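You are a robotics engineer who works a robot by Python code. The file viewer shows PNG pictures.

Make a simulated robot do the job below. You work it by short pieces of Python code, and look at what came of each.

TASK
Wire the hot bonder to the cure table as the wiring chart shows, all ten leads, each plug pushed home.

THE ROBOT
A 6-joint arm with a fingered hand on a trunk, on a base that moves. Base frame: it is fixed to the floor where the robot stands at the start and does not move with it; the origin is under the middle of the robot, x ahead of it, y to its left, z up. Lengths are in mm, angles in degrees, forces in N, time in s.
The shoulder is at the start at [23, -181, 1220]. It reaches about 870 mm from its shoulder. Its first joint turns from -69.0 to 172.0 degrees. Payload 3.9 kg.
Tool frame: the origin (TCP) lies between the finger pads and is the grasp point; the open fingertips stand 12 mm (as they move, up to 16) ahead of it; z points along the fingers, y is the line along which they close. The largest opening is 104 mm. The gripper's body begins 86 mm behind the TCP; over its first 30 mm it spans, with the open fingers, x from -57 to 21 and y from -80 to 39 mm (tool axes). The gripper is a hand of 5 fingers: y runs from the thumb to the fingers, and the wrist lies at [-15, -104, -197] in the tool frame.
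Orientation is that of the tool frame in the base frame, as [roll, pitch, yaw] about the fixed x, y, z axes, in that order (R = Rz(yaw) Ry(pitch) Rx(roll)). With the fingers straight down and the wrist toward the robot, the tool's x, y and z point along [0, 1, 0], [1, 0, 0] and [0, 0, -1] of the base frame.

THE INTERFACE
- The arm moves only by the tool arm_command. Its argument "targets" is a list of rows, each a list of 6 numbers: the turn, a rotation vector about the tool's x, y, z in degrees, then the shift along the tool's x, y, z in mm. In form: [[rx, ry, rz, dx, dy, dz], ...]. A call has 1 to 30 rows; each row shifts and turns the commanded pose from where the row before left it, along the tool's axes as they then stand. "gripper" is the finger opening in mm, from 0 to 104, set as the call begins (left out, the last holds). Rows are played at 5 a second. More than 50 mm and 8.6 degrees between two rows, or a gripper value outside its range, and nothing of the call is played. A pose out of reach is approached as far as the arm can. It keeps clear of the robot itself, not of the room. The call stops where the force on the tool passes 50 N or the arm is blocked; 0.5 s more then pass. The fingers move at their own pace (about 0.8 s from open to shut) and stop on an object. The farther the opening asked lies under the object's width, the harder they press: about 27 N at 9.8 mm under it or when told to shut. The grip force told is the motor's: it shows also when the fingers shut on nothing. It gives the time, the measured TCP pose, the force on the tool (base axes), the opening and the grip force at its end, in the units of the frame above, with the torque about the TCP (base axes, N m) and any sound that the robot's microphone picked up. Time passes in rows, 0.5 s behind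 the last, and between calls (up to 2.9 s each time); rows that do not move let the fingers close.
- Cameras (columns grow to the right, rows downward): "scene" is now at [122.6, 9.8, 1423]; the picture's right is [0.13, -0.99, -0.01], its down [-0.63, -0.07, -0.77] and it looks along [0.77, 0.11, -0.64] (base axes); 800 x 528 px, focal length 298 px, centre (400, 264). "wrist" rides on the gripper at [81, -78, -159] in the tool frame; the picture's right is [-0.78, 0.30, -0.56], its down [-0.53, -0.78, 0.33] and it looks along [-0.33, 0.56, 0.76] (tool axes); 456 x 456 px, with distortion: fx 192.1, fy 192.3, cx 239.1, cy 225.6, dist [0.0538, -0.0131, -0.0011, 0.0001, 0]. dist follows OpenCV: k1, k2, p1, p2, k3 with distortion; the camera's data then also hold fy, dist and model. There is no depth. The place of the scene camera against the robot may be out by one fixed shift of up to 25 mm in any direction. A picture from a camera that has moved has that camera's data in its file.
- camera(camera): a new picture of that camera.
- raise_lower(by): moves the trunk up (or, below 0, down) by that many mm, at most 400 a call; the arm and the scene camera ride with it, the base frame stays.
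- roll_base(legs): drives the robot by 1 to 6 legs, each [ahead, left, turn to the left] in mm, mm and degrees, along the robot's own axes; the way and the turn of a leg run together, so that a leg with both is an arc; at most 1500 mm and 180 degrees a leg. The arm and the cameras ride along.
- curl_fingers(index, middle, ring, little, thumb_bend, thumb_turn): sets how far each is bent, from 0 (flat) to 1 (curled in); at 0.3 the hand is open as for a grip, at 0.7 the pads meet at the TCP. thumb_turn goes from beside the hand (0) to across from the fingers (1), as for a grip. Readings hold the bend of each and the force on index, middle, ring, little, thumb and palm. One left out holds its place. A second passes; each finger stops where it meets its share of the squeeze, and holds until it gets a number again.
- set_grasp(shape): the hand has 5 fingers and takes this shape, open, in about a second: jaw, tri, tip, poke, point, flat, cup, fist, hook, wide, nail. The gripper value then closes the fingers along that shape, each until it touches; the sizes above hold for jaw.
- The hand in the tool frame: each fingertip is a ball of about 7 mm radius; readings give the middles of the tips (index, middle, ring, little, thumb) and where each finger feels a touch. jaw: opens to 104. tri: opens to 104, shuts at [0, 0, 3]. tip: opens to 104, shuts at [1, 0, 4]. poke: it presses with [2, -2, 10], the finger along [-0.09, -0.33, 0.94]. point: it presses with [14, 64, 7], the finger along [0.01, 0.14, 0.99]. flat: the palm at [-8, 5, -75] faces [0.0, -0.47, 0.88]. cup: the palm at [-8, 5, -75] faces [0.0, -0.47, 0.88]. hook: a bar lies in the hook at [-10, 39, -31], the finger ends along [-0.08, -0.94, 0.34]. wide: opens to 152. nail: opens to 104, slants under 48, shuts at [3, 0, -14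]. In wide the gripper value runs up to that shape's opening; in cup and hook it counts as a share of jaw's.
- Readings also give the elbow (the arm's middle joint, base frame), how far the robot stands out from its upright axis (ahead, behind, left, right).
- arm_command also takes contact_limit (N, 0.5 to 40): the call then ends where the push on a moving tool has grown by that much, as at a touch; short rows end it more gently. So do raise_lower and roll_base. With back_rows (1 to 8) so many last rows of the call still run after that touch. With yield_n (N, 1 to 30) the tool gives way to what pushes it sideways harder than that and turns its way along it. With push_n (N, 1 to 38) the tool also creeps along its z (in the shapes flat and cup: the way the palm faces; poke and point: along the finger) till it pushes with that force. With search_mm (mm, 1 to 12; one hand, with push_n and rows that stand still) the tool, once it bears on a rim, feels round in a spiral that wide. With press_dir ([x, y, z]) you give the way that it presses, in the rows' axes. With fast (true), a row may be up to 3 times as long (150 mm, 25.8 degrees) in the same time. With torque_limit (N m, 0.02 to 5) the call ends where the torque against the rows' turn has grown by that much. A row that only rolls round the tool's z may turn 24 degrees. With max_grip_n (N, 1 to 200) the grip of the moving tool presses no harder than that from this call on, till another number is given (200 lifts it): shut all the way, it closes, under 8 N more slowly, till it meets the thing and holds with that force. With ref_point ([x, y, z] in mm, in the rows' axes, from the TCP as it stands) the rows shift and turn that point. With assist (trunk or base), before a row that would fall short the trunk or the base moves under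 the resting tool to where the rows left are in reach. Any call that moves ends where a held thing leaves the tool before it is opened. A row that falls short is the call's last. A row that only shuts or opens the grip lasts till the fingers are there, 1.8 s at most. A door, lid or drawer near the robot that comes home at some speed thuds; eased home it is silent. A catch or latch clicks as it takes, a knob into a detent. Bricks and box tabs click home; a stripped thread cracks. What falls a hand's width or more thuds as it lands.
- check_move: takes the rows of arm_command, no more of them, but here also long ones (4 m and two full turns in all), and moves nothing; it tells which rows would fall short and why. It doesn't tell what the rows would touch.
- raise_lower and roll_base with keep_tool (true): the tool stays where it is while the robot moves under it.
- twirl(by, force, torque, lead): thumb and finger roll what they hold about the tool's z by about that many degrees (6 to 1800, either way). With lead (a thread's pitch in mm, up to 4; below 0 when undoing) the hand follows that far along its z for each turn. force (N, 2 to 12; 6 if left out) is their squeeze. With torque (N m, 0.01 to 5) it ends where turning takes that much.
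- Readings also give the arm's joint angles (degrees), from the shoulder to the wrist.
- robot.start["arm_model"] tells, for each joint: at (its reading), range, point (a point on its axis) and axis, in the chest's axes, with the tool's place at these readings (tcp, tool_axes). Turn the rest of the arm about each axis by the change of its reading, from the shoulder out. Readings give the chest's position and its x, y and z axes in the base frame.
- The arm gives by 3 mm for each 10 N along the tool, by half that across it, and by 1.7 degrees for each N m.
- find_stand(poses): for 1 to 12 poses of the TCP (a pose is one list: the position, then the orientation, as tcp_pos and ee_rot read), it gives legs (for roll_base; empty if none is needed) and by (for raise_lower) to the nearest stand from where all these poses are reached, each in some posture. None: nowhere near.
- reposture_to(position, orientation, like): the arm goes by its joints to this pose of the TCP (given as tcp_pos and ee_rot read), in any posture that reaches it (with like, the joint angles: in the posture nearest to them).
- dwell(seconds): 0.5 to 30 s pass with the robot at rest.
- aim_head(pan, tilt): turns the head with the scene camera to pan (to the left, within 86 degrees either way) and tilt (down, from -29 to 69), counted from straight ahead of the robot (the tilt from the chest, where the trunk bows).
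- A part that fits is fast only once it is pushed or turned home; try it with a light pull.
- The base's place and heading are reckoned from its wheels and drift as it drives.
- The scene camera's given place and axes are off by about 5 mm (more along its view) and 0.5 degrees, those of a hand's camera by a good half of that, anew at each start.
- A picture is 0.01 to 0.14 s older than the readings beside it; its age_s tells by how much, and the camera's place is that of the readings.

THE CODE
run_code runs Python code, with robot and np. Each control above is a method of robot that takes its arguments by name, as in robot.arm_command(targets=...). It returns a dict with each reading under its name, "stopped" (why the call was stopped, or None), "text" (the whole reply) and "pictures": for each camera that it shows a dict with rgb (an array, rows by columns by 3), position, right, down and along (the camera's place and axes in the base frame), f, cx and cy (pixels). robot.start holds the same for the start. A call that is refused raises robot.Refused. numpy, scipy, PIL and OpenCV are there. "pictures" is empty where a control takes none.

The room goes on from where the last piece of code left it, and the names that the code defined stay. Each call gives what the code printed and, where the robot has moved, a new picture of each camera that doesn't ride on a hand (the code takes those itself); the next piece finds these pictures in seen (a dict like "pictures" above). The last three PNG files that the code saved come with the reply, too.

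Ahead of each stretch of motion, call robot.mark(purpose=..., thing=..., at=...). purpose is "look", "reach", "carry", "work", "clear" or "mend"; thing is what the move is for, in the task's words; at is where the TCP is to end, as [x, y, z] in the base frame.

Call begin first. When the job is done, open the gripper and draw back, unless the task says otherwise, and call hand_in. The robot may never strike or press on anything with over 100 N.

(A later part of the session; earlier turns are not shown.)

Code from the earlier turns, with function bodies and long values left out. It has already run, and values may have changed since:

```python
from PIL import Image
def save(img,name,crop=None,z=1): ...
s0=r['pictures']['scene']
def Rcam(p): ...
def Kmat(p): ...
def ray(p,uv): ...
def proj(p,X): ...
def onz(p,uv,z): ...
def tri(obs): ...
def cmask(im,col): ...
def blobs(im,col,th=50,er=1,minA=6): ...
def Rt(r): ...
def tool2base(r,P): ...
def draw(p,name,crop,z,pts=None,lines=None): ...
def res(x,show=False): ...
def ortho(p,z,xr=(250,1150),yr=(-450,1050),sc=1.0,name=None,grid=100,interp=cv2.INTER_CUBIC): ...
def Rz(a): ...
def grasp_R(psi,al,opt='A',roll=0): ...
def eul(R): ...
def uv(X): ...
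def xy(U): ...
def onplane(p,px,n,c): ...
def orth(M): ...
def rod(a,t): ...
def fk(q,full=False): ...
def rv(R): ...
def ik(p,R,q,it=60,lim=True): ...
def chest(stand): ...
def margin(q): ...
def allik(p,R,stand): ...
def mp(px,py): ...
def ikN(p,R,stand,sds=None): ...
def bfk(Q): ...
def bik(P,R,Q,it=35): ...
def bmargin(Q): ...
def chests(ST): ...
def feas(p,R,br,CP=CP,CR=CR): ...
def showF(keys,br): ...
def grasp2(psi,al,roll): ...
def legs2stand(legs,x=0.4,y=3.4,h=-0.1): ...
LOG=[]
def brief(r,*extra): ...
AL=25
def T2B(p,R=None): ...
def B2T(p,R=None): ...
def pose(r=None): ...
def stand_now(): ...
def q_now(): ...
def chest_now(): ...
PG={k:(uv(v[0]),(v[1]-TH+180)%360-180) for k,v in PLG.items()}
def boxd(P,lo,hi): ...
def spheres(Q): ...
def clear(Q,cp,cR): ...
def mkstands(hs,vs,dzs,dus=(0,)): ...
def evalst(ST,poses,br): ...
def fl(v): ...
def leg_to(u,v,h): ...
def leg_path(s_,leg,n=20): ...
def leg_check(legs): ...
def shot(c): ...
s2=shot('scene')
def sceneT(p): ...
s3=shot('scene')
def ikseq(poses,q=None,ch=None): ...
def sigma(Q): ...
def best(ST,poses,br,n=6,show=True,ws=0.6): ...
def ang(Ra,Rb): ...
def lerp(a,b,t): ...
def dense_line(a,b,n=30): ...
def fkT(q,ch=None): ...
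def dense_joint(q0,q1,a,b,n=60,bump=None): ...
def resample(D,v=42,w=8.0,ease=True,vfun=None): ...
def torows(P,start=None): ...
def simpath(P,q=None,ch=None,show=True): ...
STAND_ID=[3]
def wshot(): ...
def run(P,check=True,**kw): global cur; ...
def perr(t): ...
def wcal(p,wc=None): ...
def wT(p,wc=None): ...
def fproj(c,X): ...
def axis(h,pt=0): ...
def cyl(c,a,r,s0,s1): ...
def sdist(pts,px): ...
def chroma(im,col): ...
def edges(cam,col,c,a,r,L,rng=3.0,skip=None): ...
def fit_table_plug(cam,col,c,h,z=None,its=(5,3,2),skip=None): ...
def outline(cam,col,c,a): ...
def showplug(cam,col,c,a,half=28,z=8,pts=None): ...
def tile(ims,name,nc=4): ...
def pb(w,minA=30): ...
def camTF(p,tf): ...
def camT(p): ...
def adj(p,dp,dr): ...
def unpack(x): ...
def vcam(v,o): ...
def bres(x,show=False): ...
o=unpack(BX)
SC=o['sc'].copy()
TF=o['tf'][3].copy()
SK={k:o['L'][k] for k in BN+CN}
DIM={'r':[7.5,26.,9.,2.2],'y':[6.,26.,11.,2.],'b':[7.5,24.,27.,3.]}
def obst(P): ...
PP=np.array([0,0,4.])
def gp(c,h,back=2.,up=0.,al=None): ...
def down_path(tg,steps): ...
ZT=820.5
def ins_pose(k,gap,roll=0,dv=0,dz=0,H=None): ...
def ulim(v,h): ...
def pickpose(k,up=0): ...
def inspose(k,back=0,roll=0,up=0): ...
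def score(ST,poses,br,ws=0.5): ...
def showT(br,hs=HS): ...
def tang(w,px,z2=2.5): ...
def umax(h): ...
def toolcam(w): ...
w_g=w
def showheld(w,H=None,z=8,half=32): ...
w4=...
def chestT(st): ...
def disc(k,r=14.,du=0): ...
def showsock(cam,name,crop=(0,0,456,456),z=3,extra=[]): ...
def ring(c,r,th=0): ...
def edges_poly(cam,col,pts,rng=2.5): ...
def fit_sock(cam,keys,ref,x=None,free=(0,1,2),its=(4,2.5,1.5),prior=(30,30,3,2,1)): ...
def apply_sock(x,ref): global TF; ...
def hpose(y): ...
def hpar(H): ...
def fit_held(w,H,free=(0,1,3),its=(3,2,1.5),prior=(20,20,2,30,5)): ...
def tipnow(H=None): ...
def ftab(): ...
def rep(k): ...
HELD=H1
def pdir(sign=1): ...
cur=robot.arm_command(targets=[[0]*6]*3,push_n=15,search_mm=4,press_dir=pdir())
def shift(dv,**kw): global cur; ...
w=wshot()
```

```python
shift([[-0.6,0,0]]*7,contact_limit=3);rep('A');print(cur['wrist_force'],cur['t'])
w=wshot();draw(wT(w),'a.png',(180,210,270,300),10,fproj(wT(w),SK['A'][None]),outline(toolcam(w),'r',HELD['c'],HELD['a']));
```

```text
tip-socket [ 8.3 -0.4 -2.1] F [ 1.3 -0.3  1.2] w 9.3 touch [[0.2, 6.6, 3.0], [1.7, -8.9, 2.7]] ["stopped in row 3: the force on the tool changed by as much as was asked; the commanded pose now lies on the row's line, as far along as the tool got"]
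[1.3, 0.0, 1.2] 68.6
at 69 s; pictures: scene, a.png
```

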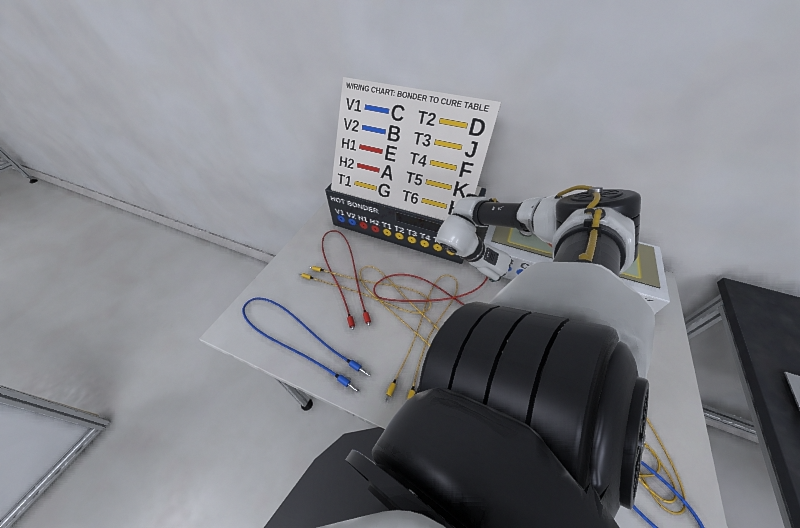

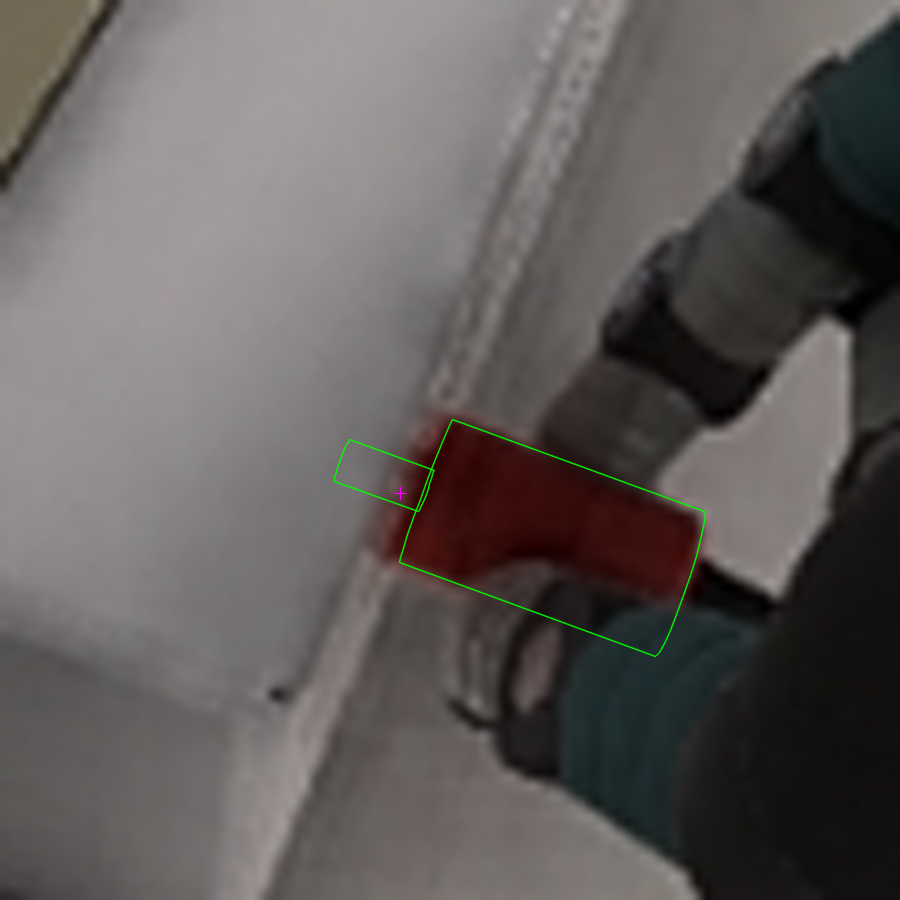

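```python
DONE={'A':'r2'}
cam=camTF(wcal(w4),TF);c,h,e,fr=fit_table_plug(cam,'r',onz(cam,(157,321),ZT+7.5),-98);print(c,h,e,fr);PG['r2a']=(c,h)
def gp(c,h,back=2.,up=0.,al=None):
    """grasp pose: fingertips just clear of the table"""
    R=grasp_R(h,AL if al is None else al);t=np.array(c)-back*axis(h)-R@PP;t[2]=ZT+13.0+up;return (t,R)
def jpath(a,b,qa=None,seed=None,bump=None,n=50):
    qa=q_now() if qa is None else qa
    Q,E=ikseq([b],qa if seed is None else seed);assert E[0]<0.5,E
    return dense_joint(qa,Q[0],a,b,n,bump),Q[0]
def smooth(D,k=5):
    """round the corners of a dense path (positions only)"""
    P=np.array([p for p,R in D]);S=np.r_[0,np.cumsum([max(np.linalg.norm(b[0]-a[0]),5*ang(a[1],b[1]),1e-6) for a,b in zip(D[:-1],D[1:])])]
    ss=np.linspace(0,S[-1],max(int(S[-1]/3),8));E=[]
    for s_ in ss:
        i=min(np.searchsorted(S,s_,'right')-1,len(D)-2);E.append(lerp(D[i],D[i+1],min(1,(s_-S[i])/(S[i+1]-S[i]))))
    P=np.array([p for p,R in E]);out=[]
    for i in range(len(E)):
        m=min(k,i,len(E)-1-i);out.append((P[i-m:i+m+1].mean(0),E[i][1]))
    return out
def leave(up=28,back=12):
    p,R=pose();a=(p+[-back,0,up],R);return dense_line((p,R),a,10),a,ikseq([a])[0][0]
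D0,a,qa=leave();tgt=gp(c,h,up=42);D1,qb=jpath(a,tgt,qa,[-25,68,48,-81,100,46])
P=resample(smooth(D0+D1[1:]),v=35);simpath(P);print(np.array([p for p,R in P]).round())
```

```text
[703.57  64.09 828.  ] -95.83257637922559 0.22201663598846721 1.0
{'n': 15, 'err': np.float64(0.0), 'margin': [29.0, 66.0, 44.0, 35.0, 12.0, 127.0], 'clear': 32, 'sigma': 28, 'step': 8, 'zmin': 875, 'qend': [-18.0, 65.0, 46.0, -90.0, 103.0, 45.0]}
[[833.  84. 885.]
 [826.  78. 895.]
 [822.  71. 894.]
 [817.  65. 892.]
 [810.  60. 889.]
 [802.  55. 887.]
 [792.  52. 884.]
 [782.  50. 882.]
 [770.  49. 879.]
 [758.  50. 877.]
 [745.  52. 876.]
 [732.  56. 875.]
 [718.  61. 875.]
 [708.  66. 875.]
 [704.  68. 876.]]
at 69 s; pictures: none, as the robot has not moved
```

```python
def release(op=27):
    global cur
    robot.mark(purpose='clear',thing='seated plug',at=fl(T2B(pose()[0]+[-12,0,34])))
    cur=robot.arm_command(targets=[[0]*6],gripper=op)
def look_plug(col,c,h,name='a.png',its=(6,3,2)):
    w=wshot();cam=wT(w);c,h,e,fr=fit_table_plug(cam,col,c,h,its=its);print('plug',c.round(1),round(h,1),'res',round(e,2),'frac',round(fr,2))
    a=draw(cam,None,(0,0,456,456),2,None,outline(cam,col,c,axis(h)));b=showplug(cam,col,c,axis(h),38,12)
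    Image.fromarray(np.hstack([a,b])).save(name);return c,h
release()
D0,a,qa=leave(34);D1,qb=jpath(a,tgt,qa,[-25,68,48,-81,100,46]);P=resample(smooth(D0+D1[1:]),v=35)
robot.mark(purpose='reach',thing='red lead, second plug',at=fl(T2B(gp(c,h)[0])))
run(P);print(perr(tgt));c,h=look_plug('r',c,h)
```

```text
(array([-0.9,  0.5,  1.8]), array([-0.1,  0.1, -0.2]))
plug [701.3  60.3 828. ] -102.5 res 0.12 frac 0.69
at 73 s; pictures: scene, a.png
```

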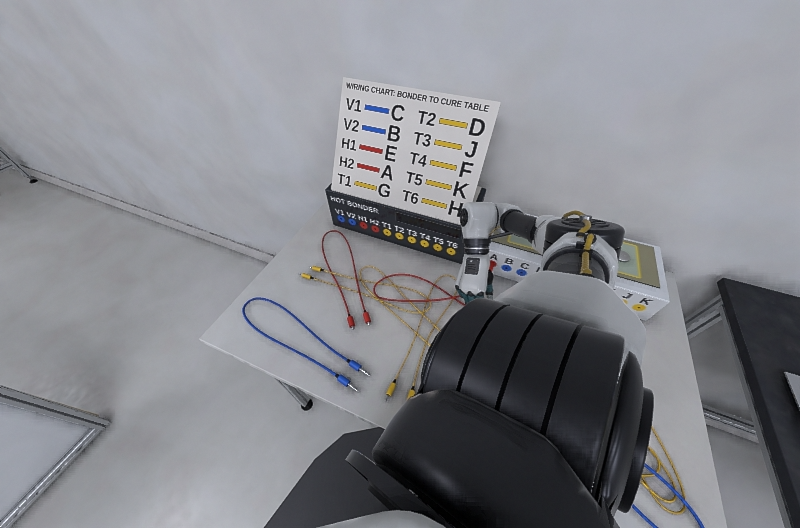

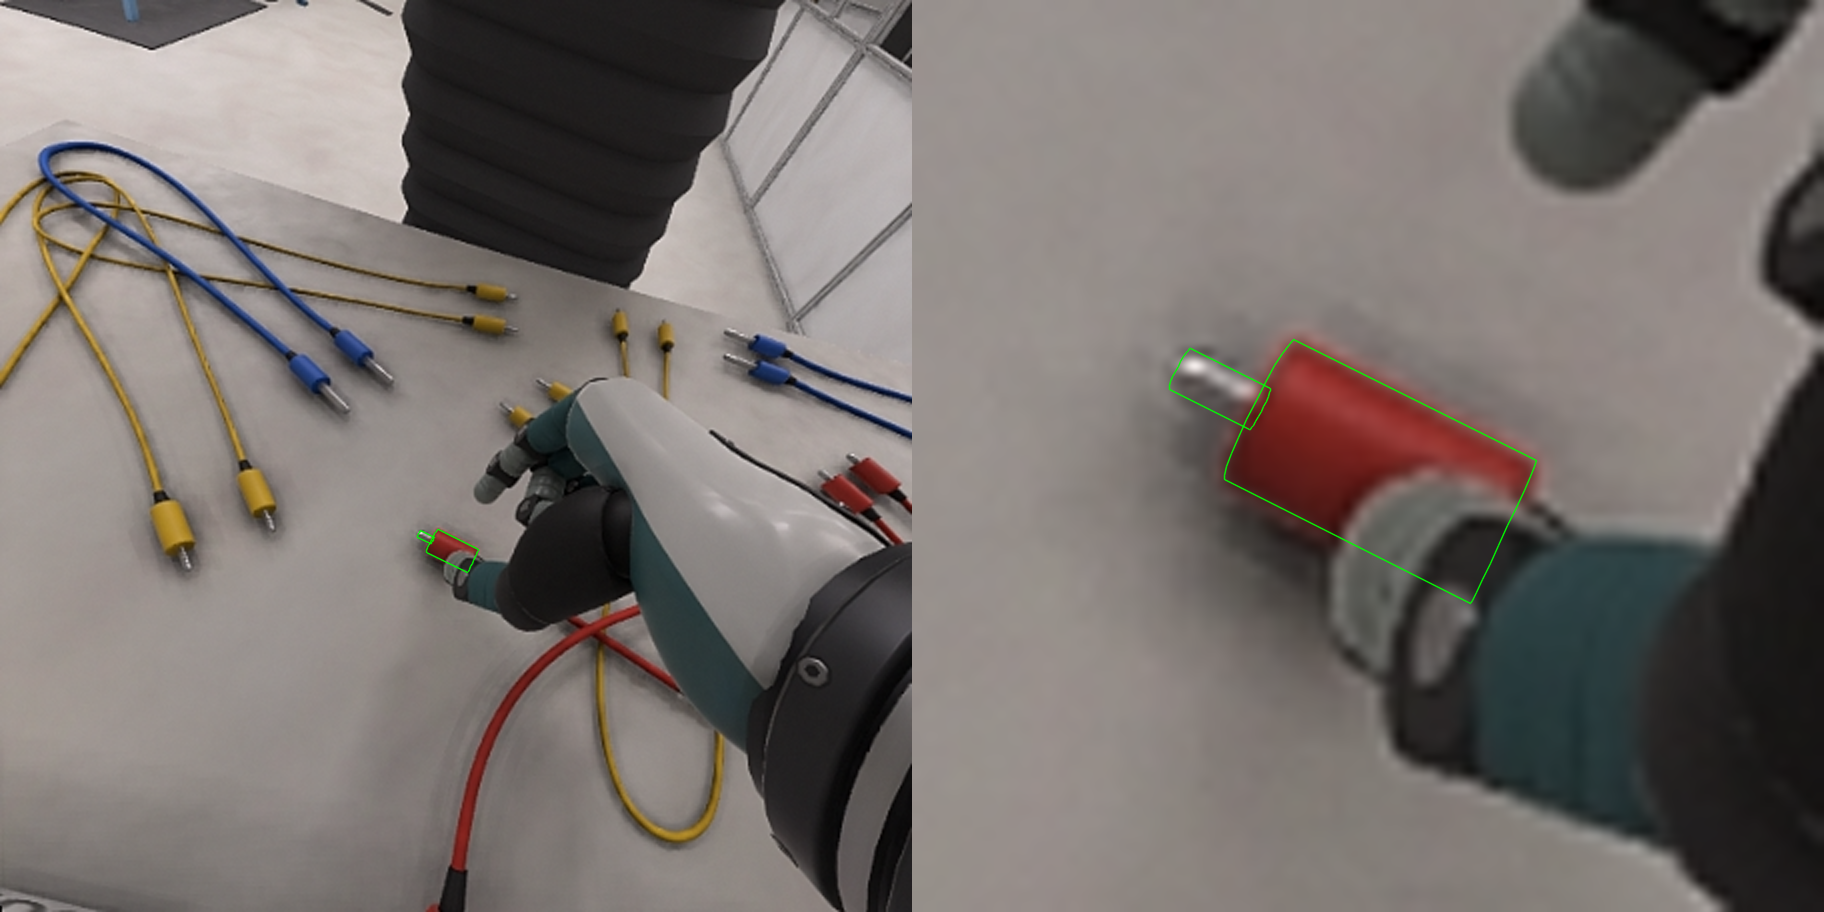

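```python
def grab(col,c,h,back=2.):
    global cur,HELD,w_g
    tg=gp(c,h,back);a=pose();mid=(tg[0]+[0,0,13],tg[1])
    P=resample(dense_line(a,mid,10),v=18,ease=False)+down_path(tg,[6,2.5,0.8,0]);simpath(P,show=False)
    run(P[:-3]+P[-3:],contact_limit=4);e=perr(tg)
    cur=robot.arm_command(targets=[[0]*6],gripper=0);print('err',e,'F',ftab(),'w',cur['width'],'grip',cur['gripper_force'],cur['finger forces'],cur.get('touch'))
    w_g=wshot();p,R=pose();H=dict(col=col,c=R.T@(np.r_[c[:2],ZT+DIM[col][0]]-p),a=R.T@axis(h));y=hpar(H);y[1]=0.;H['c'],H['a']=hpose(y)
    HELD,y,e,_=fit_held(w_g,H,its=(4,2.5,1.5));print('held',y.round(1),round(e,2))
    tile([showheld(w_g,z=10)],'a.png',1)
grab('r',c,h)
ST=mkstands((72,78,84),range(300,601,20),(120,))
best(ST,[inspose('H2'),inspose('H2',60),inspose('H2',20,0,35)],'P-',4,ws=0.5);print(stand_now())
```

```text
err (array([ 1.1,  0.7, -0.6]), array([ 0.3,  0.2, -0. ])) F [0.02 0.01 0.83] w 11.5 grip 15.9 [19.4, 0.0, 0.1, 0.0, 19.7, 0.1] [[0.6, 8.3, 4.2], None, None, None, [0.7, -7.0, 4.0]]
held [ 3.2 -1.3 -5.1  0.2  0.2] 0.16
[139.0, 380.0, 84.0, 120.0] m [21, 20, 24] cl [28, 80, 59] sg [54, 53, 40] [[-15, 66, 64, -143, 91, -16], [-22, 68, 78, -138, 95, -4], [-25, 75, 73, -130, 91, -8]]
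[138.0, 440.0, 78.0, 120.0] m [20, 22, 26] cl [28, 80, 59] sg [56, 53, 39] [[-16, 66, 68, -144, 90, -17], [-25, 69, 82, -140, 93, -5], [-27, 76, 77, -132, 89, -8]]
[137.0, 500.0, 72.0, 120.0] m [18, 23, 28] cl [28, 80, 59] sg [57, 52, 38] [[-17, 67, 70, -146, 88, -20], [-27, 70, 84, -141, 91, -7], [-28, 77, 79, -134, 87, -11]]
[139.0, 360.0, 84.0, 120.0] m [16, 16, 19] cl [28, 80, 59] sg [57, 58, 47] [[-9, 63, 62, -148, 94, -18], [-16, 64, 76, -143, 99, -7], [-17, 71, 72, -137, 96, -11]]
(np.float64(137.49797673632852), np.float64(98.9849388580181), np.float64(77.91984601631943), 120.09999999999991)
at 77 s; pictures: scene, a.png
```

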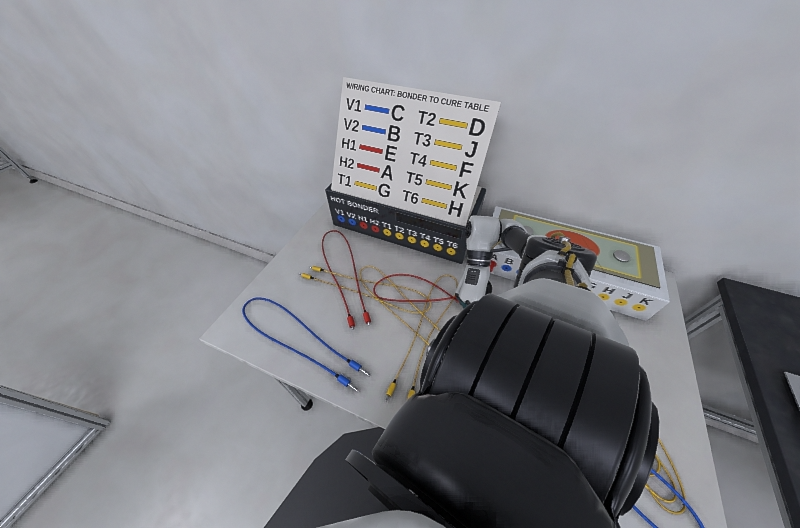

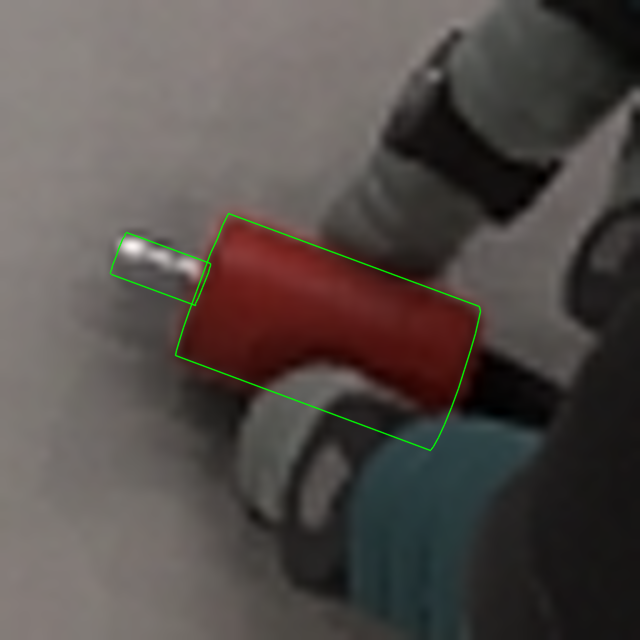

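```python
def via_stand(pz,st_from,st_to):
    """pose that, carried along by the base from st_from to st_to, ends as pz"""
    M=Rz(st_from[2]-st_to[2]);return (M@(pz[0]-[st_to[0],st_to[1],0])+[st_from[0],st_from[1],0],M@pz[1])
def lift(h=25):
    p,R=pose();a=(p+[0,0,h],R);return dense_line((p,R),a,10),a,ikseq([a])[0][0]
def roll(u,v,h,**kw):
    global cur
    leg=leg_to(u,v,h);print('leg',leg,leg_check([leg]));cur=robot.roll_base(legs=[leg],**kw);STAND_ID[0]+=1;LOG.append(cur['text'])
    if cur['stopped']: print('STOP',cur['stopped'])
    print('stand',np.round(stand_now()));return not cur['stopped']
stn=(137,440,78,120)
tgt=via_stand(ins_pose('H2',55,dz=28),stand_now(),stn)
D0,a,qa=lift(25);D1,qb=jpath(a,tgt,qa,[-25,70,82,-138,92,-5]);P=resample(smooth(D0+D1[1:]),v=35);simpath(P)
robot.mark(purpose='carry',thing='red lead plug to bonder socket H2',at=fl(T2B(ins_pose('H2',-9)[0])))
if run(P):
    wm=wshot();rep('H2')
    roll(*stn[:3]);rep('H2');w=wshot();showsock(wT(w),'a.png',z=2.5);save(wm['rgb'],'b.png',None,2)
```

```text
{'n': 15, 'err': np.float64(0.0), 'margin': [36.0, 71.0, 36.0, 33.0, 12.0, 128.0], 'clear': 16, 'sigma': 37, 'step': 5, 'zmin': 852, 'qend': [-30.0, 76.0, 85.0, -131.0, 92.0, -1.0]}
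tip-socket [ -56.7 -342.2   27.8] F [ 0.6 -0.4 -0.1] w 11.7 touch [[0.0, 6.9, 5.2], [-1.2, -7.5, 4.9]] []
leg [333.406, 71.521, 0.08] (np.float64(-0.7), 104)
STOP stopped in leg 1: the held thing left the tool; the commanded pose is now the measured one
stand [137. 373.  78. 119.]
tip-socket [-57.6 -73.2  28.6] F [-1.   0.6  0.8] w 0.0 touch None ['stopped in leg 1: the held thing left the tool; the commanded pose is now the measured one']
at 84 s; pictures: scene, a.png, b.png
```

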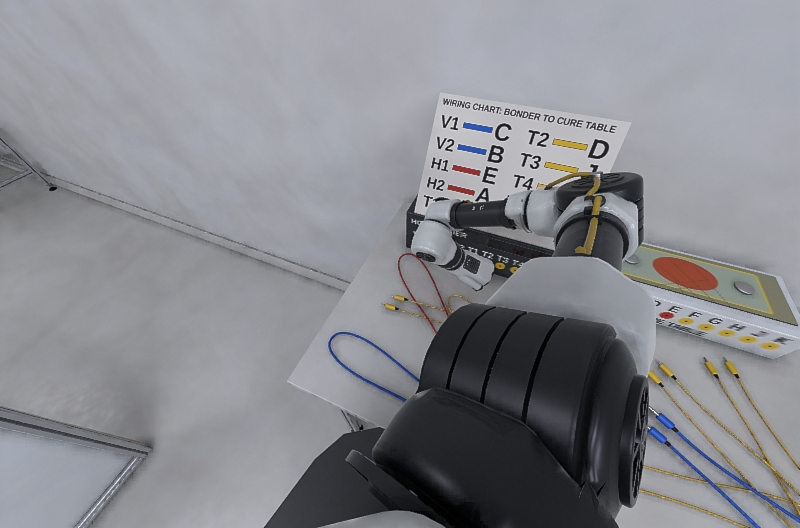

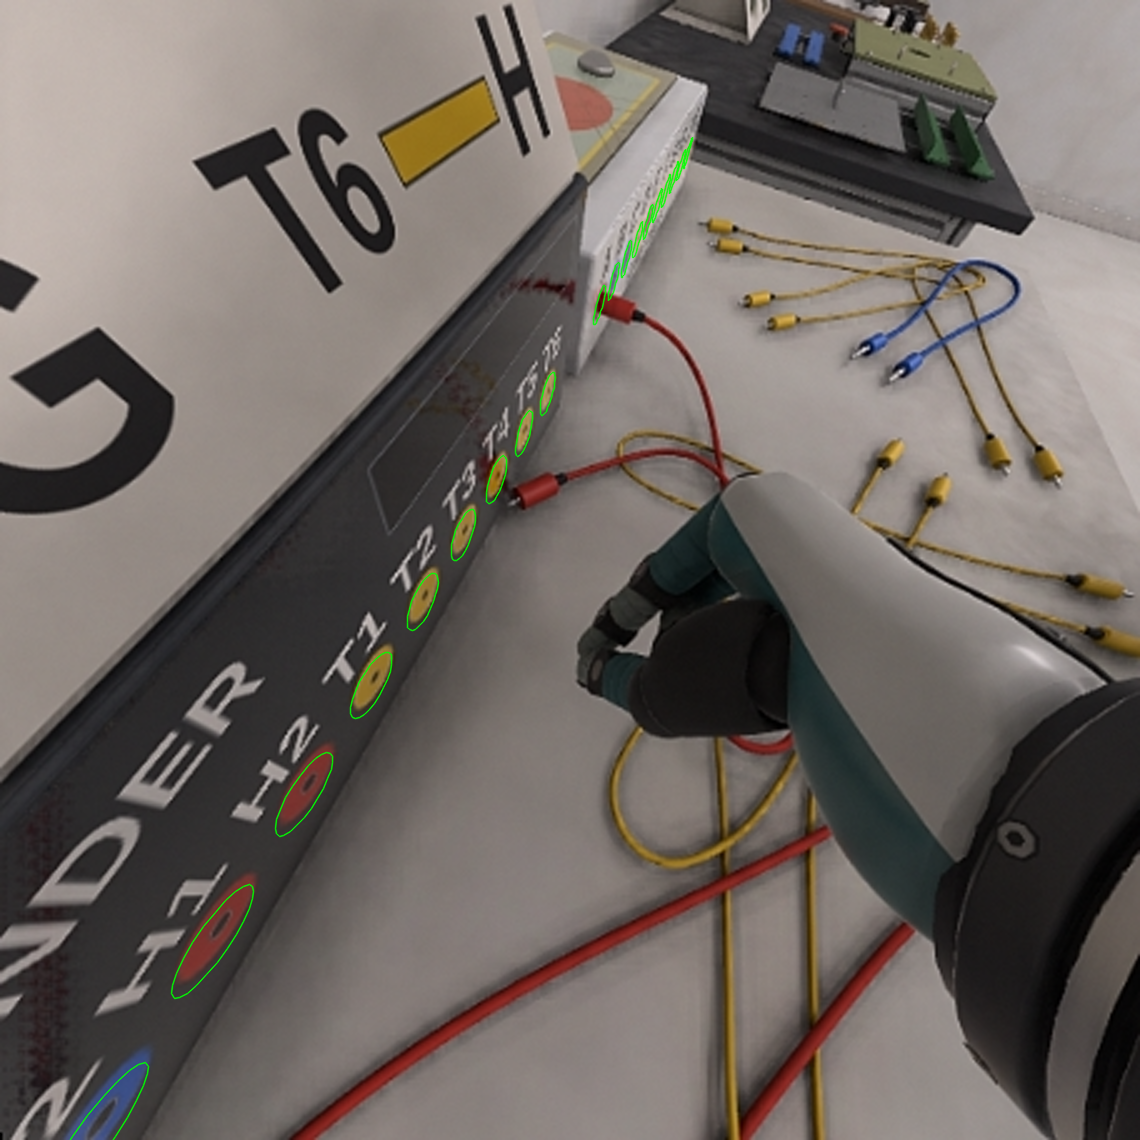

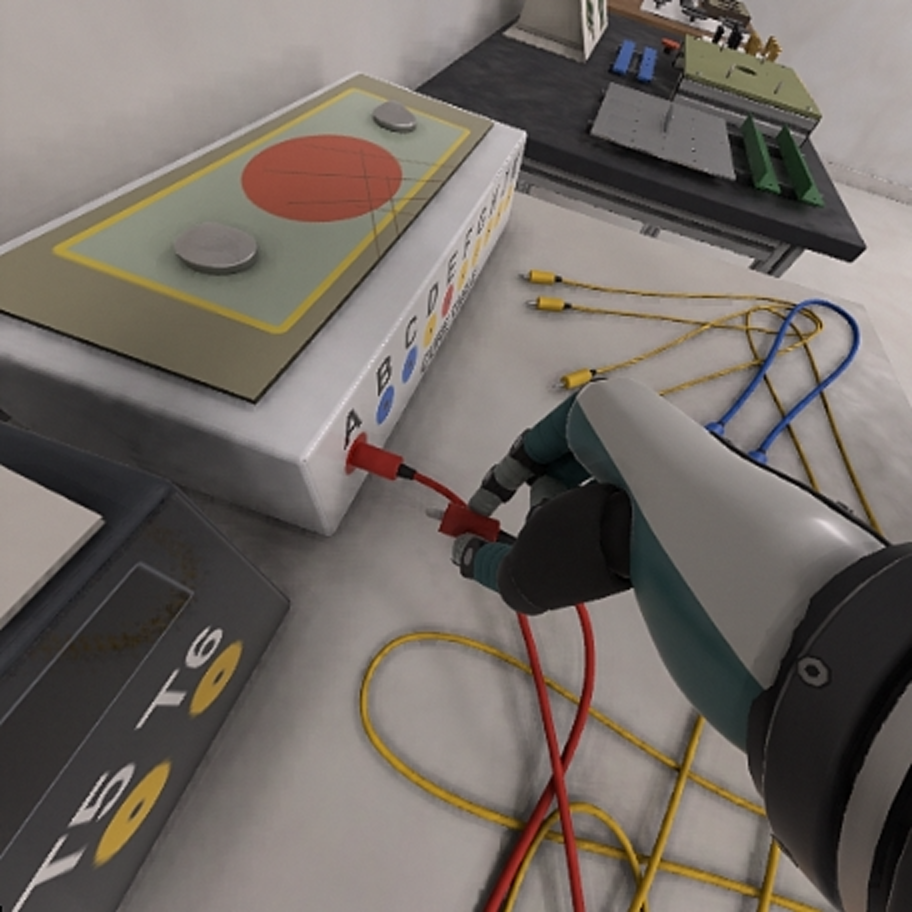

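```python
for t in LOG:
    d_={l.split(':')[0]:l.split(':',1)[1] for l in t.split('\n') if ':' in l}
    ft=eval(d_['fingertips']);print(d_['t'],'z',eval(d_['tcp_pos'])[2],'w',d_['width'],'g',d_['gripper_force'],d_['finger forces'],ft[0],ft[4],d_.get('touch',''),d_['wrist_force'],d_.get('heard',''))
cam=wT(w);x,n_,e=fit_sock(cam,['H1','H2','T1','T2','T3','T4','T5','T6'],'T2',free=(0,1,2,3,4));print(x,n_,e)
draw(cam,'a.png',(210,220,290,300),11);draw(wT(wm),'b.png',(200,220,280,300),11);
```

```text
20.5 z 962.3 w  43.5 g  0.0  [0.1, 0.0, 0.0, 0.1, 0.0, 0.0] [0.4, 29.0, 3.5] [-0.2, -30.3, 4.0]   [-0.2, -0.2, -0.5] 
 25.5 z 865.2 w  43.5 g  0.0  [0.0, 0.0, 0.0, 0.0, 0.1, 0.0] [0.4, 29.0, 3.5] [-0.2, -30.3, 4.0]   [0.0, -0.1, -0.1] 
 26.3 z 847.0 w  29.8 g  0.9  [0.0, 0.0, 0.0, 0.1, 0.0, 0.0] [1.1, 16.2, 2.5] [-0.3, -18.3, 2.3]   [-0.7, -0.1, -0.1] 
 29.0 z 833.3 w  26.4 g  0.0  [0.6, 0.0, 0.1, 0.0, 0.0, 0.0] [-0.4, 20.3, 4.2] [-0.4, -21.2, 3.4]  [[-5.4, 22.7, 12.0], -, -, -, -]  [0.0, -0.3, 0.5] 
 32.2 z 857.7 w  10.8 g  27.2  [25.1, 0.0, 0.0, 0.1, 25.2, 0.0] [0.9, 9.9, 3.5] [0.0, -12.5, 2.0]  [[0.6, 5.9, 3.0], -, -, -, [0.1, -8.5, 2.7]]  [0.3, 0.2, 0.1] 
 39.7 z 875.1 w  9.6 g  27.3  [23.8, 0.0, 0.1, 0.1, 23.8, 0.0] [0.9, 9.9, 3.5] [1.0, -13.3, 2.4]  [[1.3, 6.2, 2.8], -, -, -, [1.5, -9.0, 2.6]]  [0.7, -0.9, 0.5] 
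 43.8 z 868.5 w  9.6 g  26.3  [24.5, 0.1, 0.1, 0.0, 24.6, 0.1] [0.8, 10.4, 4.2] [-0.5, -12.9, 2.2]  [[0.9, 7.1, 2.9], -, -, -, [0.1, -7.6, 1.3]]  [0.0, -0.6, 0.8] 
 47.2 z 869.8 w  9.6 g  26.8  [24.4, 0.0, 0.0, 0.1, 23.4, 0.0] [0.8, 10.4, 4.2] [-0.5, -12.9, 2.2]  [[0.8, 6.3, 2.4], -, -, -, [0.0, -7.7, 1.6]]  [1.1, -0.8, -1.4] 
 66.5 z 868.6 w  9.3 g  26.8  [25.2, 0.0, 0.0, 0.1, 25.3, 0.0] [1.0, 9.6, 2.5] [0.5, -12.1, 1.8]  [[1.2, 6.1, 2.9], -, -, -, [1.1, -8.5, 1.4]]  [-0.9, 0.7, -0.8] 
 67.4 z 868.6 w  9.3 g  27.3  [25.4, 0.0, 0.0, 0.0, 25.2, 0.0] [1.0, 9.6, 2.5] [1.9, -13.6, 1.9]  [[0.2, 6.5, 3.2], -, -, -, [1.2, -9.8, 2.8]]  [0.7, -0.2, -0.1] 
 68.6 z 868.2 w  9.3 g  27.0  [25.1, 0.1, 0.0, 0.0, 24.9, 0.0] [1.0, 9.6, 2.5] [1.9, -13.6, 1.9]  [[0.2, 6.6, 3.0], -, -, -, [1.7, -8.9, 2.7]]  [1.3, 0.0, 1.2] 
 73.4 z 877.3 w  29.4 g  0.2  [0.1, 0.1, 0.0, 0.1, 0.0, 0.1] [0.4, 20.6, 4.0] [-0.3, -22.1, 3.4]   [0.7, -0.2, -0.1] 
 75.8 z 832.9 w  29.4 g  0.1  [0.0, 0.0, 0.1, 0.0, 0.9, 0.0] [0.4, 20.6, 4.0] [-0.3, -22.1, 3.4]  [-, -, -, -, [-4.5, -23.9, 11.0]]  [0.5, -0.4, 1.2] 
 80.5 z 897.6 w  11.7 g  11.8  [9.7, 0.0, 0.0, 0.1, 9.0, 0.1] [1.0, 11.5, 3.1] [0.0, -12.9, 2.6]  [[0.0, 6.9, 5.2], -, -, -, [-1.2, -7.5, 4.9]]  [0.7, -0.2, -0.1] 
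 83.8 z 898.3 w  0.0 g  17.8  [0.0, 0.0, 0.0, 0.1, 0.1, 0.0] [2.2, 4.5, 4.1] [-2.4, -4.1, 3.3]   [-1.1, 0.3, 0.8] 
[ 0.77 -3.01 -0.05  0.59 -0.26] {'H1': 111, 'H2': 81, 'T1': 64, 'T2': 53, 'T3': 47, 'T4': 40, 'T5': 39, 'T6': 35} 0.07678422374556773
at 84 s; pictures: a.png, b.png
```

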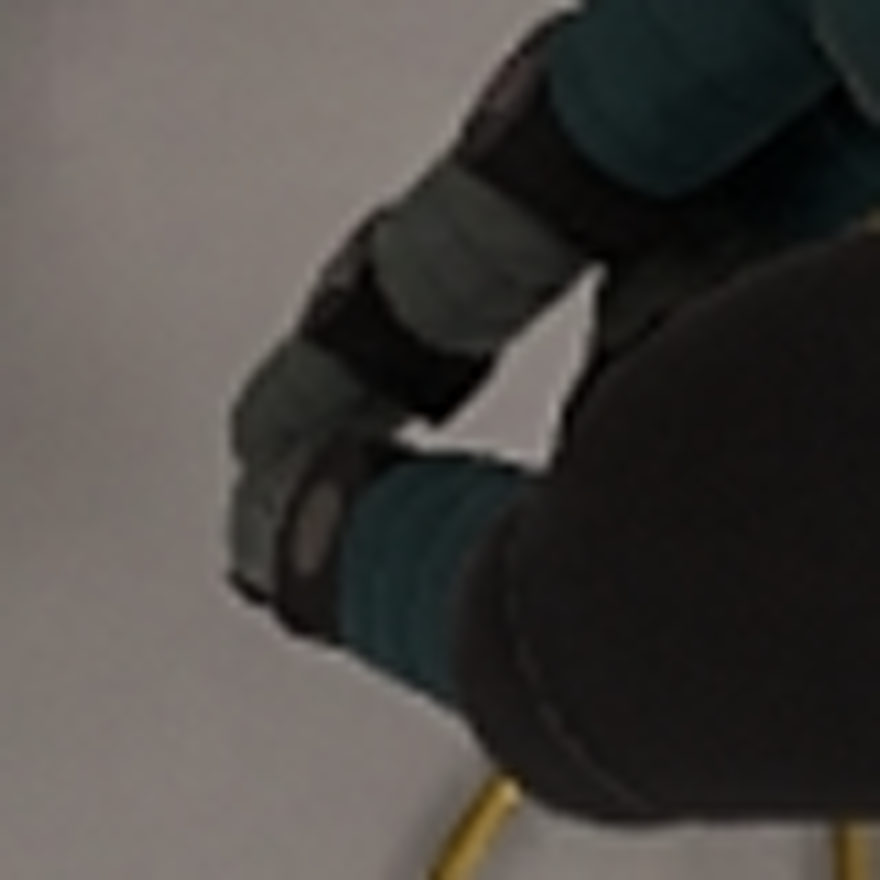

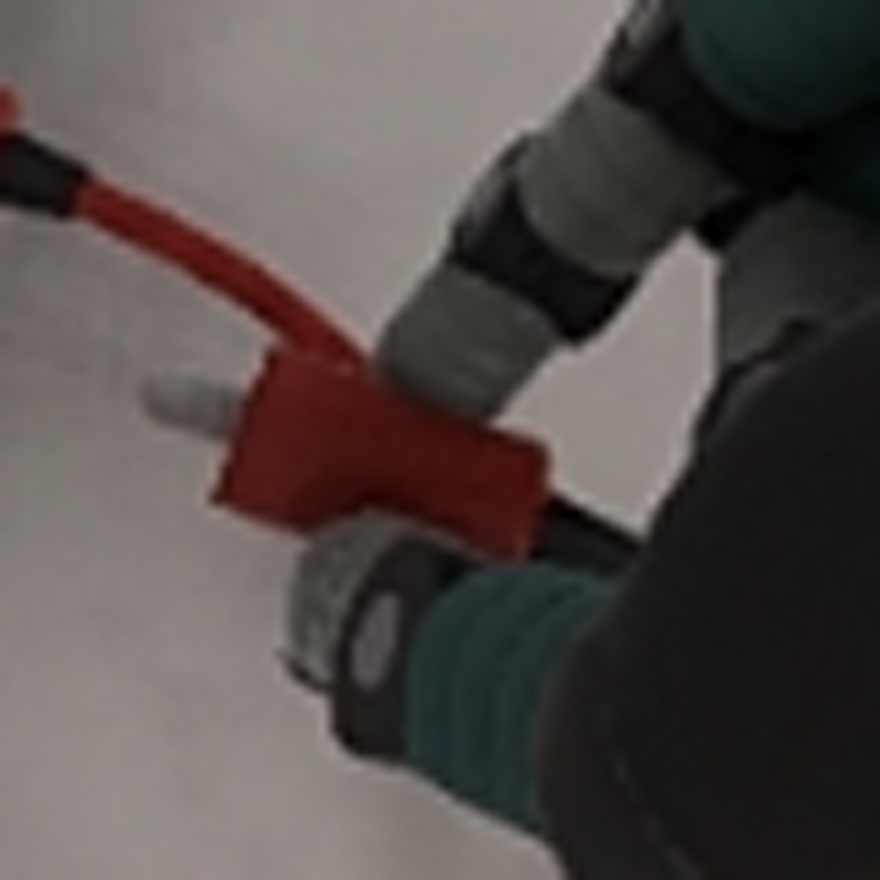

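```python
apply_sock(x,'T2');cam=wT(w)
c,h,e,fr=fit_table_plug(cam,'r',onz(cam,(214.5,196),ZT+7.5),35,its=(5,3,2));print(c,h,e,fr);PG['r2a']=(c,h)
Q,E=ikseq([gp(c,h),gp(c,h,up=40)]);print(Q.round(),E,sigma(Q),clear(Q,*chest_now()),stand_now())
def onplane_tool(px,x):
    tc=toolcam(w);return onplane(tc,px,np.array([1.,0,0]),x)
print('middle DIP/PIP',onplane_tool([(263.5,253.5),(261,257)],-2),'index DIP, PIP (closed on nothing)',onplane_tool([(210+335/11,220+280/11),(210+505/11,220+95/11)],8))
robot.mark(purpose='mend',thing='dropped red plug',at=fl(T2B(gp(c,h)[0])))
cur=robot.set_grasp(shape='nail');print(cur['text'])
wn=wshot();draw(wT(wn),'a.png',(190,170,350,360),5);
```

```text
[840.47 256.94 828.  ] 55.44791247160339 0.1524270024751786 1.0
[[-105.  108.   84. -184.   42.   59.]
 [-100.  105.   94. -190.   44.   59.]] [  0.   102.22] [23.4 14. ] [42.94 54.22] (np.float64(136.61013920735454), np.float64(375.7534476551793), np.float64(77.6713963146002), 118.89999999999986)
middle DIP/PIP [[ -2.     1.23 -35.91]
 [ -2.    -1.63 -33.65]] index DIP, PIP (closed on nothing) [[  8.    11.48  -9.69]
 [  8.    24.41 -28.42]]
t: 84.7
tcp_pos: [659.6, 558.4, 897.6]
ee_rot: [179.6, -25.2, 13.8]
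wrist_force: [-0.6, -1.0, 0.5]
moment: [-0.03, 0.03, -0.05]
width: 91.7
gripper_force: 0.1
shape: nail
bend: [0.34, 0.95, 0.97, 0.98, 0.33, 0.98]
finger forces: [0.1, 0.1, 0.0, 0.0, 0.1, 0.0]
fingertips: [[-0.4, 52.9, 4.1], [-9.1, -4.0, -50.2], [-25.2, -6.9, -58.3], [-36.2, -8.1, -64.1], [0.5, -53.9, 3.0]]
joint angles: [-30.7, 76.9, 0.0, 86.6, -130.7, 92.7, 0.9]
elbow: [551.7, 397.2, 1261.1]
trunk travel left (down, up): [-443.0, 14.0]
robot x, y, heading: [46.3, 388.1, 91.9]
stands out: [298.0, 303.0, 294.0, 639.0]
chest position: [54.6, 352.6, 1340.4]
chest axes: [[-0.0343, 0.9994, -0.0004], [-0.9994, -0.0343, 0.0044], [0.0044, 0.0006, 1.0]]
head pan, tilt: [-54.9, 50.1]
stops so far: 2
at 85 s; pictures: scene, a.png
```

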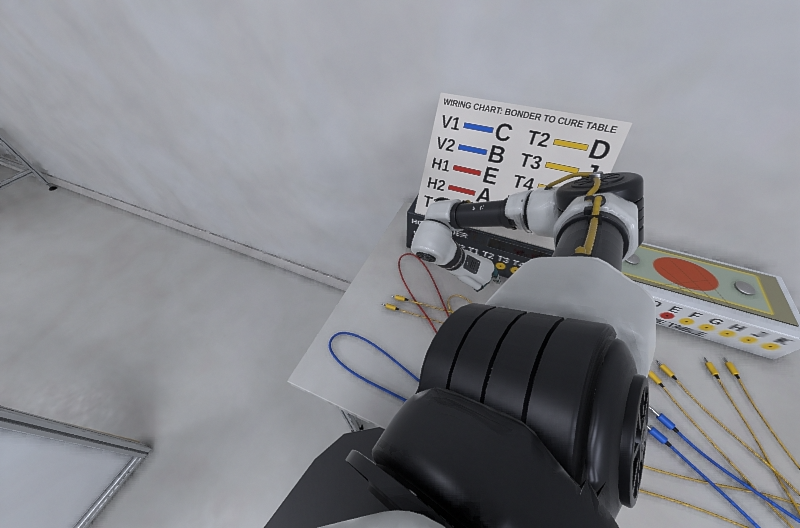

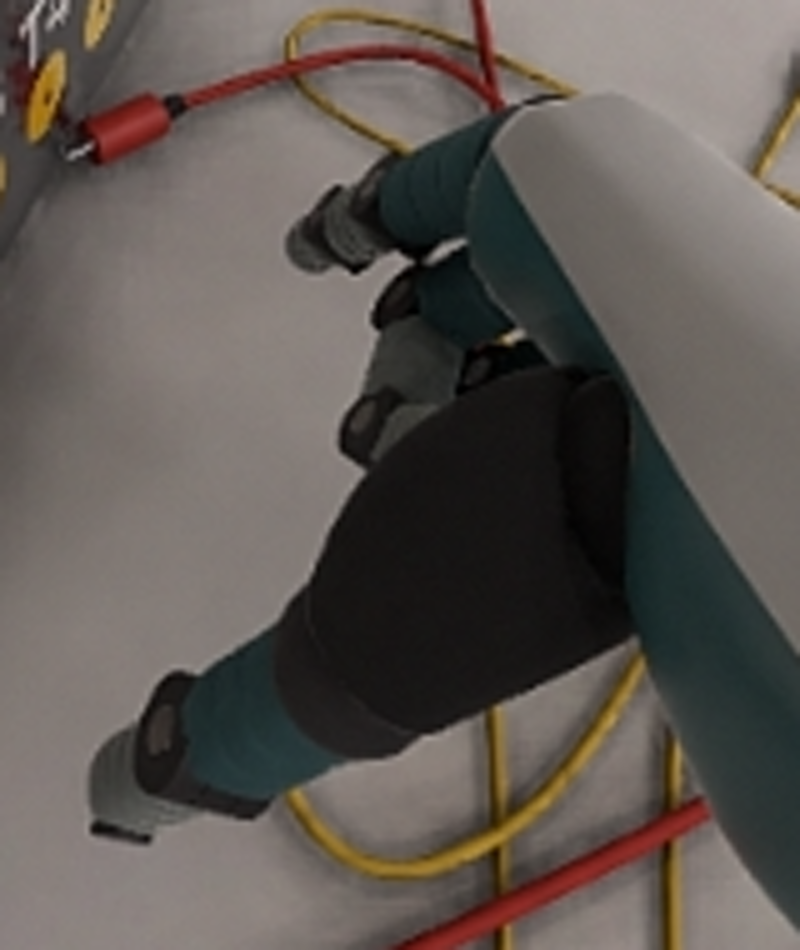

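```python
PP=np.array([1.5,0,-7.])
def gp(c,h,back=2.,up=0.,al=None):
    R=grasp_R(h,AL if al is None else al);return (np.r_[np.array(c)[:2],ZT+9.0+up]-back*axis(h)-R@PP,R)
def inspose(k,back=0,roll=0,up=0):
    R=grasp_R(0,AL,'A',roll);return (SK[k]+[-15-back,0,up]-R@PP,R)
ST=mkstands((60,66,72,78,84,90),range(100,601,20),(120,))
best(ST,[gp(c,15),gp(c,15,up=45)],'P-',4,ws=0.5);print()
best(ST,[gp(c,15),gp(c,15,up=45),inspose('H2'),inspose('H2',50)],'P-',4,ws=0.5);
```

```text
[140.0, 140.0, 90.0, 120.0] m [18, 31] cl [21, 41] sg [62, 44] [[-22, 64, 62, -146, 78, -19], [-33, 74, 70, -133, 77, -13]]
[139.0, 200.0, 84.0, 120.0] m [16, 29] cl [21, 41] sg [64, 44] [[-24, 64, 67, -148, 77, -20], [-35, 76, 74, -135, 76, -13]]
[140.0, 160.0, 90.0, 120.0] m [22, 25] cl [21, 41] sg [60, 37] [[-27, 66, 64, -142, 76, -17], [-41, 78, 71, -128, 72, -9]]
[137.0, 340.0, 72.0, 120.0] m [15, 22] cl [21, 41] sg [65, 36] [[-30, 67, 71, -149, 69, -22], [-44, 81, 77, -135, 65, -13]]

[103.0, 600.0, 60.0, 120.0] m [23, 13, 2, 8] cl [21, 41, 19, 62] sg [44, 38, 67, 67] [[-33, 67, 43, -138, 36, -49], [-53, 80, 53, -125, 34, -37], [0, 58, 59, -162, 81, -39], [-12, 62, 73, -156, 85, -28]]
[108.0, 580.0, 60.0, 120.0] m [23, 12, -1, 5] cl [21, 41, 19, 62] sg [50, 36, 69, 69] [[-34, 68, 48, -141, 40, -44], [-54, 82, 57, -127, 36, -31], [2, 56, 60, -165, 84, -39], [-9, 59, 74, -159, 88, -29]]
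[114.0, 560.0, 60.0, 120.0] m [21, 11, -3, 2] cl [21, 41, 19, 62] sg [55, 32, 71, 72] [[-34, 69, 53, -143, 43, -40], [-55, 83, 61, -129, 39, -27], [4, 54, 62, -167, 86, -38], [-6, 57, 75, -162, 92, -30]]
[103.0, 600.0, 66.0, 120.0] m [21, -5, 15, 22] cl [21, 41, 19, 62] sg [37, 30, 58, 54] [[-45, 68, 42, -130, 31, -43], [-71, 82, 52, -116, 25, -28], [-15, 66, 59, -149, 76, -31], [-27, 71, 73, -142, 78, -18]]
at 85 s; pictures: none, as the robot has not moved
```

```python
s5=shot('scene')
def sceneT(p,h=None):
    h=cur['robot x, y, heading'][2] if h is None else h
    return camT(adj(p,Rz(h)@SC[:3],SC[3:]))
for nm,pic,hh,ft,cn in (('s2',s2,60.5,(376,460),(322,343)),('s3',s3,60.5,(237,482),None)):
    cm=camTF(adj(pic,Rz(hh)@SC[:3],SC[3:]),o['tf'][1]);print(nm,onz(cm,ft,15), cn and onz(cm,cn,ZT))
print('now corner',onz(sceneT(s5),(288,381),ZT),fit_sock(sceneT(s5),'EFGHJK','G',free=(0,1),its=(4,3,2)))
ST=[(u_,v_,h_,120) for v_ in range(540,721,20) for h_ in range(52,70,2) for u_ in (ulim(v_,h_),)]
best(ST,[gp(c,15),gp(c,15,up=35),inspose('H2'),inspose('H2',50)],'P-',6,ws=0.5);
```

```text
s2 [434.76 681.57  15.  ] [368.56 728.95 820.5 ]
s3 [426.38 696.76  15.  ] None
now corner [356.76 746.7  820.5 ] (array([-9.46, 22.8 ,  0.  ,  0.  ,  0.  ]), {'E': 35, 'F': 36, 'G': 37, 'H': 39, 'J': 40, 'K': 42}, 0.23483227557863984)
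[98.0, 640.0, 62.0, 120.0] m [11, 16, 12, 19] cl [21, 41, 19, 62] sg [30, 32, 60, 56] [[-34, 65, 31, -126, 27, -62], [-50, 73, 42, -119, 27, -51], [-11, 64, 57, -152, 74, -36], [-25, 70, 71, -145, 76, -23]]
[98.0, 640.0, 64.0, 120.0] m [11, 11, 17, 24] cl [21, 41, 19, 62] sg [28, 30, 57, 51] [[-38, 64, 31, -123, 26, -61], [-55, 73, 41, -115, 25, -50], [-16, 67, 57, -147, 72, -33], [-31, 72, 71, -140, 73, -20]]
[100.0, 620.0, 64.0, 120.0] m [17, 9, 14, 20] cl [21, 41, 19, 62] sg [33, 33, 59, 55] [[-40, 66, 37, -128, 29, -52], [-57, 75, 46, -120, 28, -42], [-12, 65, 58, -150, 75, -33], [-26, 70, 72, -144, 77, -21]]
[100.0, 620.0, 62.0, 120.0] m [17, 14, 9, 16] cl [21, 41, 19, 62] sg [36, 36, 62, 60] [[-36, 66, 37, -131, 31, -53], [-52, 75, 46, -123, 30, -43], [-7, 63, 58, -155, 77, -36], [-21, 67, 72, -148, 80, -24]]
[98.0, 640.0, 60.0, 120.0] m [12, 21, 8, 15] cl [21, 41, 19, 62] sg [31, 35, 63, 61] [[-29, 65, 32, -130, 29, -63], [-45, 73, 42, -122, 30, -52], [-6, 62, 57, -156, 76, -39], [-19, 67, 71, -149, 79, -26]]
[98.0, 640.0, 66.0, 120.0] m [10, 7, 22, 29] cl [21, 41, 19, 62] sg [26, 27, 54, 46] [[-41, 64, 30, -119, 24, -61], [-59, 72, 41, -112, 23, -49], [-21, 69, 57, -142, 70, -31], [-37, 75, 71, -135, 70, -16]]
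at 85 s; pictures: none, as the robot has not moved
```

```python
SCc=Rcam(s0).T@SC[:3]
def sceneT(p): return camT(adj(p,Rcam(p)@SCc,SC[3:]))
print(fit_sock(sceneT(s5),'EFGHJK','G',free=(0,1),its=(4,3,2)))
def ulim(v,h):
    u=umax(h)
    for lu,lv in ((426,-381),(430,680),(428,-557)):
        if abs(v-lv)<330: u=min(u,lu-np.sqrt(330**2-(v-lv)**2))
    return u
if roll(102,610,63):
    tgt=gp(c,15,up=38);tgt=(tgt[0]+[-22,6,0],tgt[1])
    D,qb=jpath(pose(),tgt,None,[-52,75,46,-123,30,-43]);P=resample(D,v=35);simpath(P)
    run(P,gripper=32);print(perr(tgt));print(cur['text'])
    w=wshot();cam=wT(w);x,n_,e=fit_sock(cam,['T2','T3','T4','T5','T6'],'T4',free=(0,1,2),its=(8,4,2.5,1.5));print(x,n_,e)
    showsock(cam,'a.png',(130,130,330,330),5)
```

```text
(array([-1.85,  4.99,  0.  ,  0.  ,  0.  ]), {'E': 35, 'F': 36, 'G': 38, 'H': 39, 'J': 40, 'K': 42}, 0.21192856045848885)
leg [209.311, 111.704, -14.671] (np.float64(-1.4), 104)
stand [100. 603.  63. 120.]
{'n': 9, 'err': np.float64(0.0), 'margin': [-2.0, 64.0, 55.0, 32.0, 26.0, 150.0], 'clear': 61, 'sigma': 30, 'step': 9, 'zmin': 845, 'qend': [-68.0, 83.0, 57.0, -125.0, 28.0, -22.0]}
(array([ 1.2,  1.4, -5.8]), array([ 0.3,  0.5, -1.6]))
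t: 89.7
tcp_pos: [735.4, 447.6, 854.7]
ee_rot: [-179.6, -24.6, 27.5]
wrist_force: [1.0, -0.4, 0.0]
moment: [0.02, -0.04, -0.02]
width: 32.7
gripper_force: 0.1
shape: nail
bend: [0.7, 0.93, 0.95, 0.96, 0.5, 1.0]
finger forces: [0.0, 0.1, 0.1, 0.1, 0.1, 0.1]
fingertips: [[2.0, 23.2, -13.9], [-9.4, -4.4, -47.3], [-25.1, -6.8, -54.9], [-36.0, -9.0, -61.8], [1.9, -24.0, -15.4]]
joint angles: [-67.7, 83.6, 0.0, 57.5, -123.2, 29.9, -21.9]
elbow: [448.5, 477.9, 1302.5]
out of reach, approached as far as the arm can: row 9 (row 9: joint 1 at its end (1 is at the shoulder); short by 6.0 mm and 1.0 degrees)
joints allow a turn about the tool's z of: [60.0, -10.0]
trunk travel left (down, up): [-443.0, 14.0]
robot x, y, heading: [-44.5, 598.8, 77.1]
stands out: [284.0, 300.0, 284.0, 832.0]
chest position: [-44.9, 571.5, 1339.7]
chest axes: [[0.2274, 0.9738, 0.0002], [-0.9738, 0.2274, 0.0049], [0.0048, -0.0013, 1.0]]
head pan, tilt: [-54.9, 50.1]
stops so far: 2
[-2.8  -7.11 -0.42  0.    0.  ] {'T2': 123, 'T3': 87, 'T4': 68, 'T5': 58, 'T6': 51} 0.11777517398036252
at 90 s; pictures: scene, a.png
```

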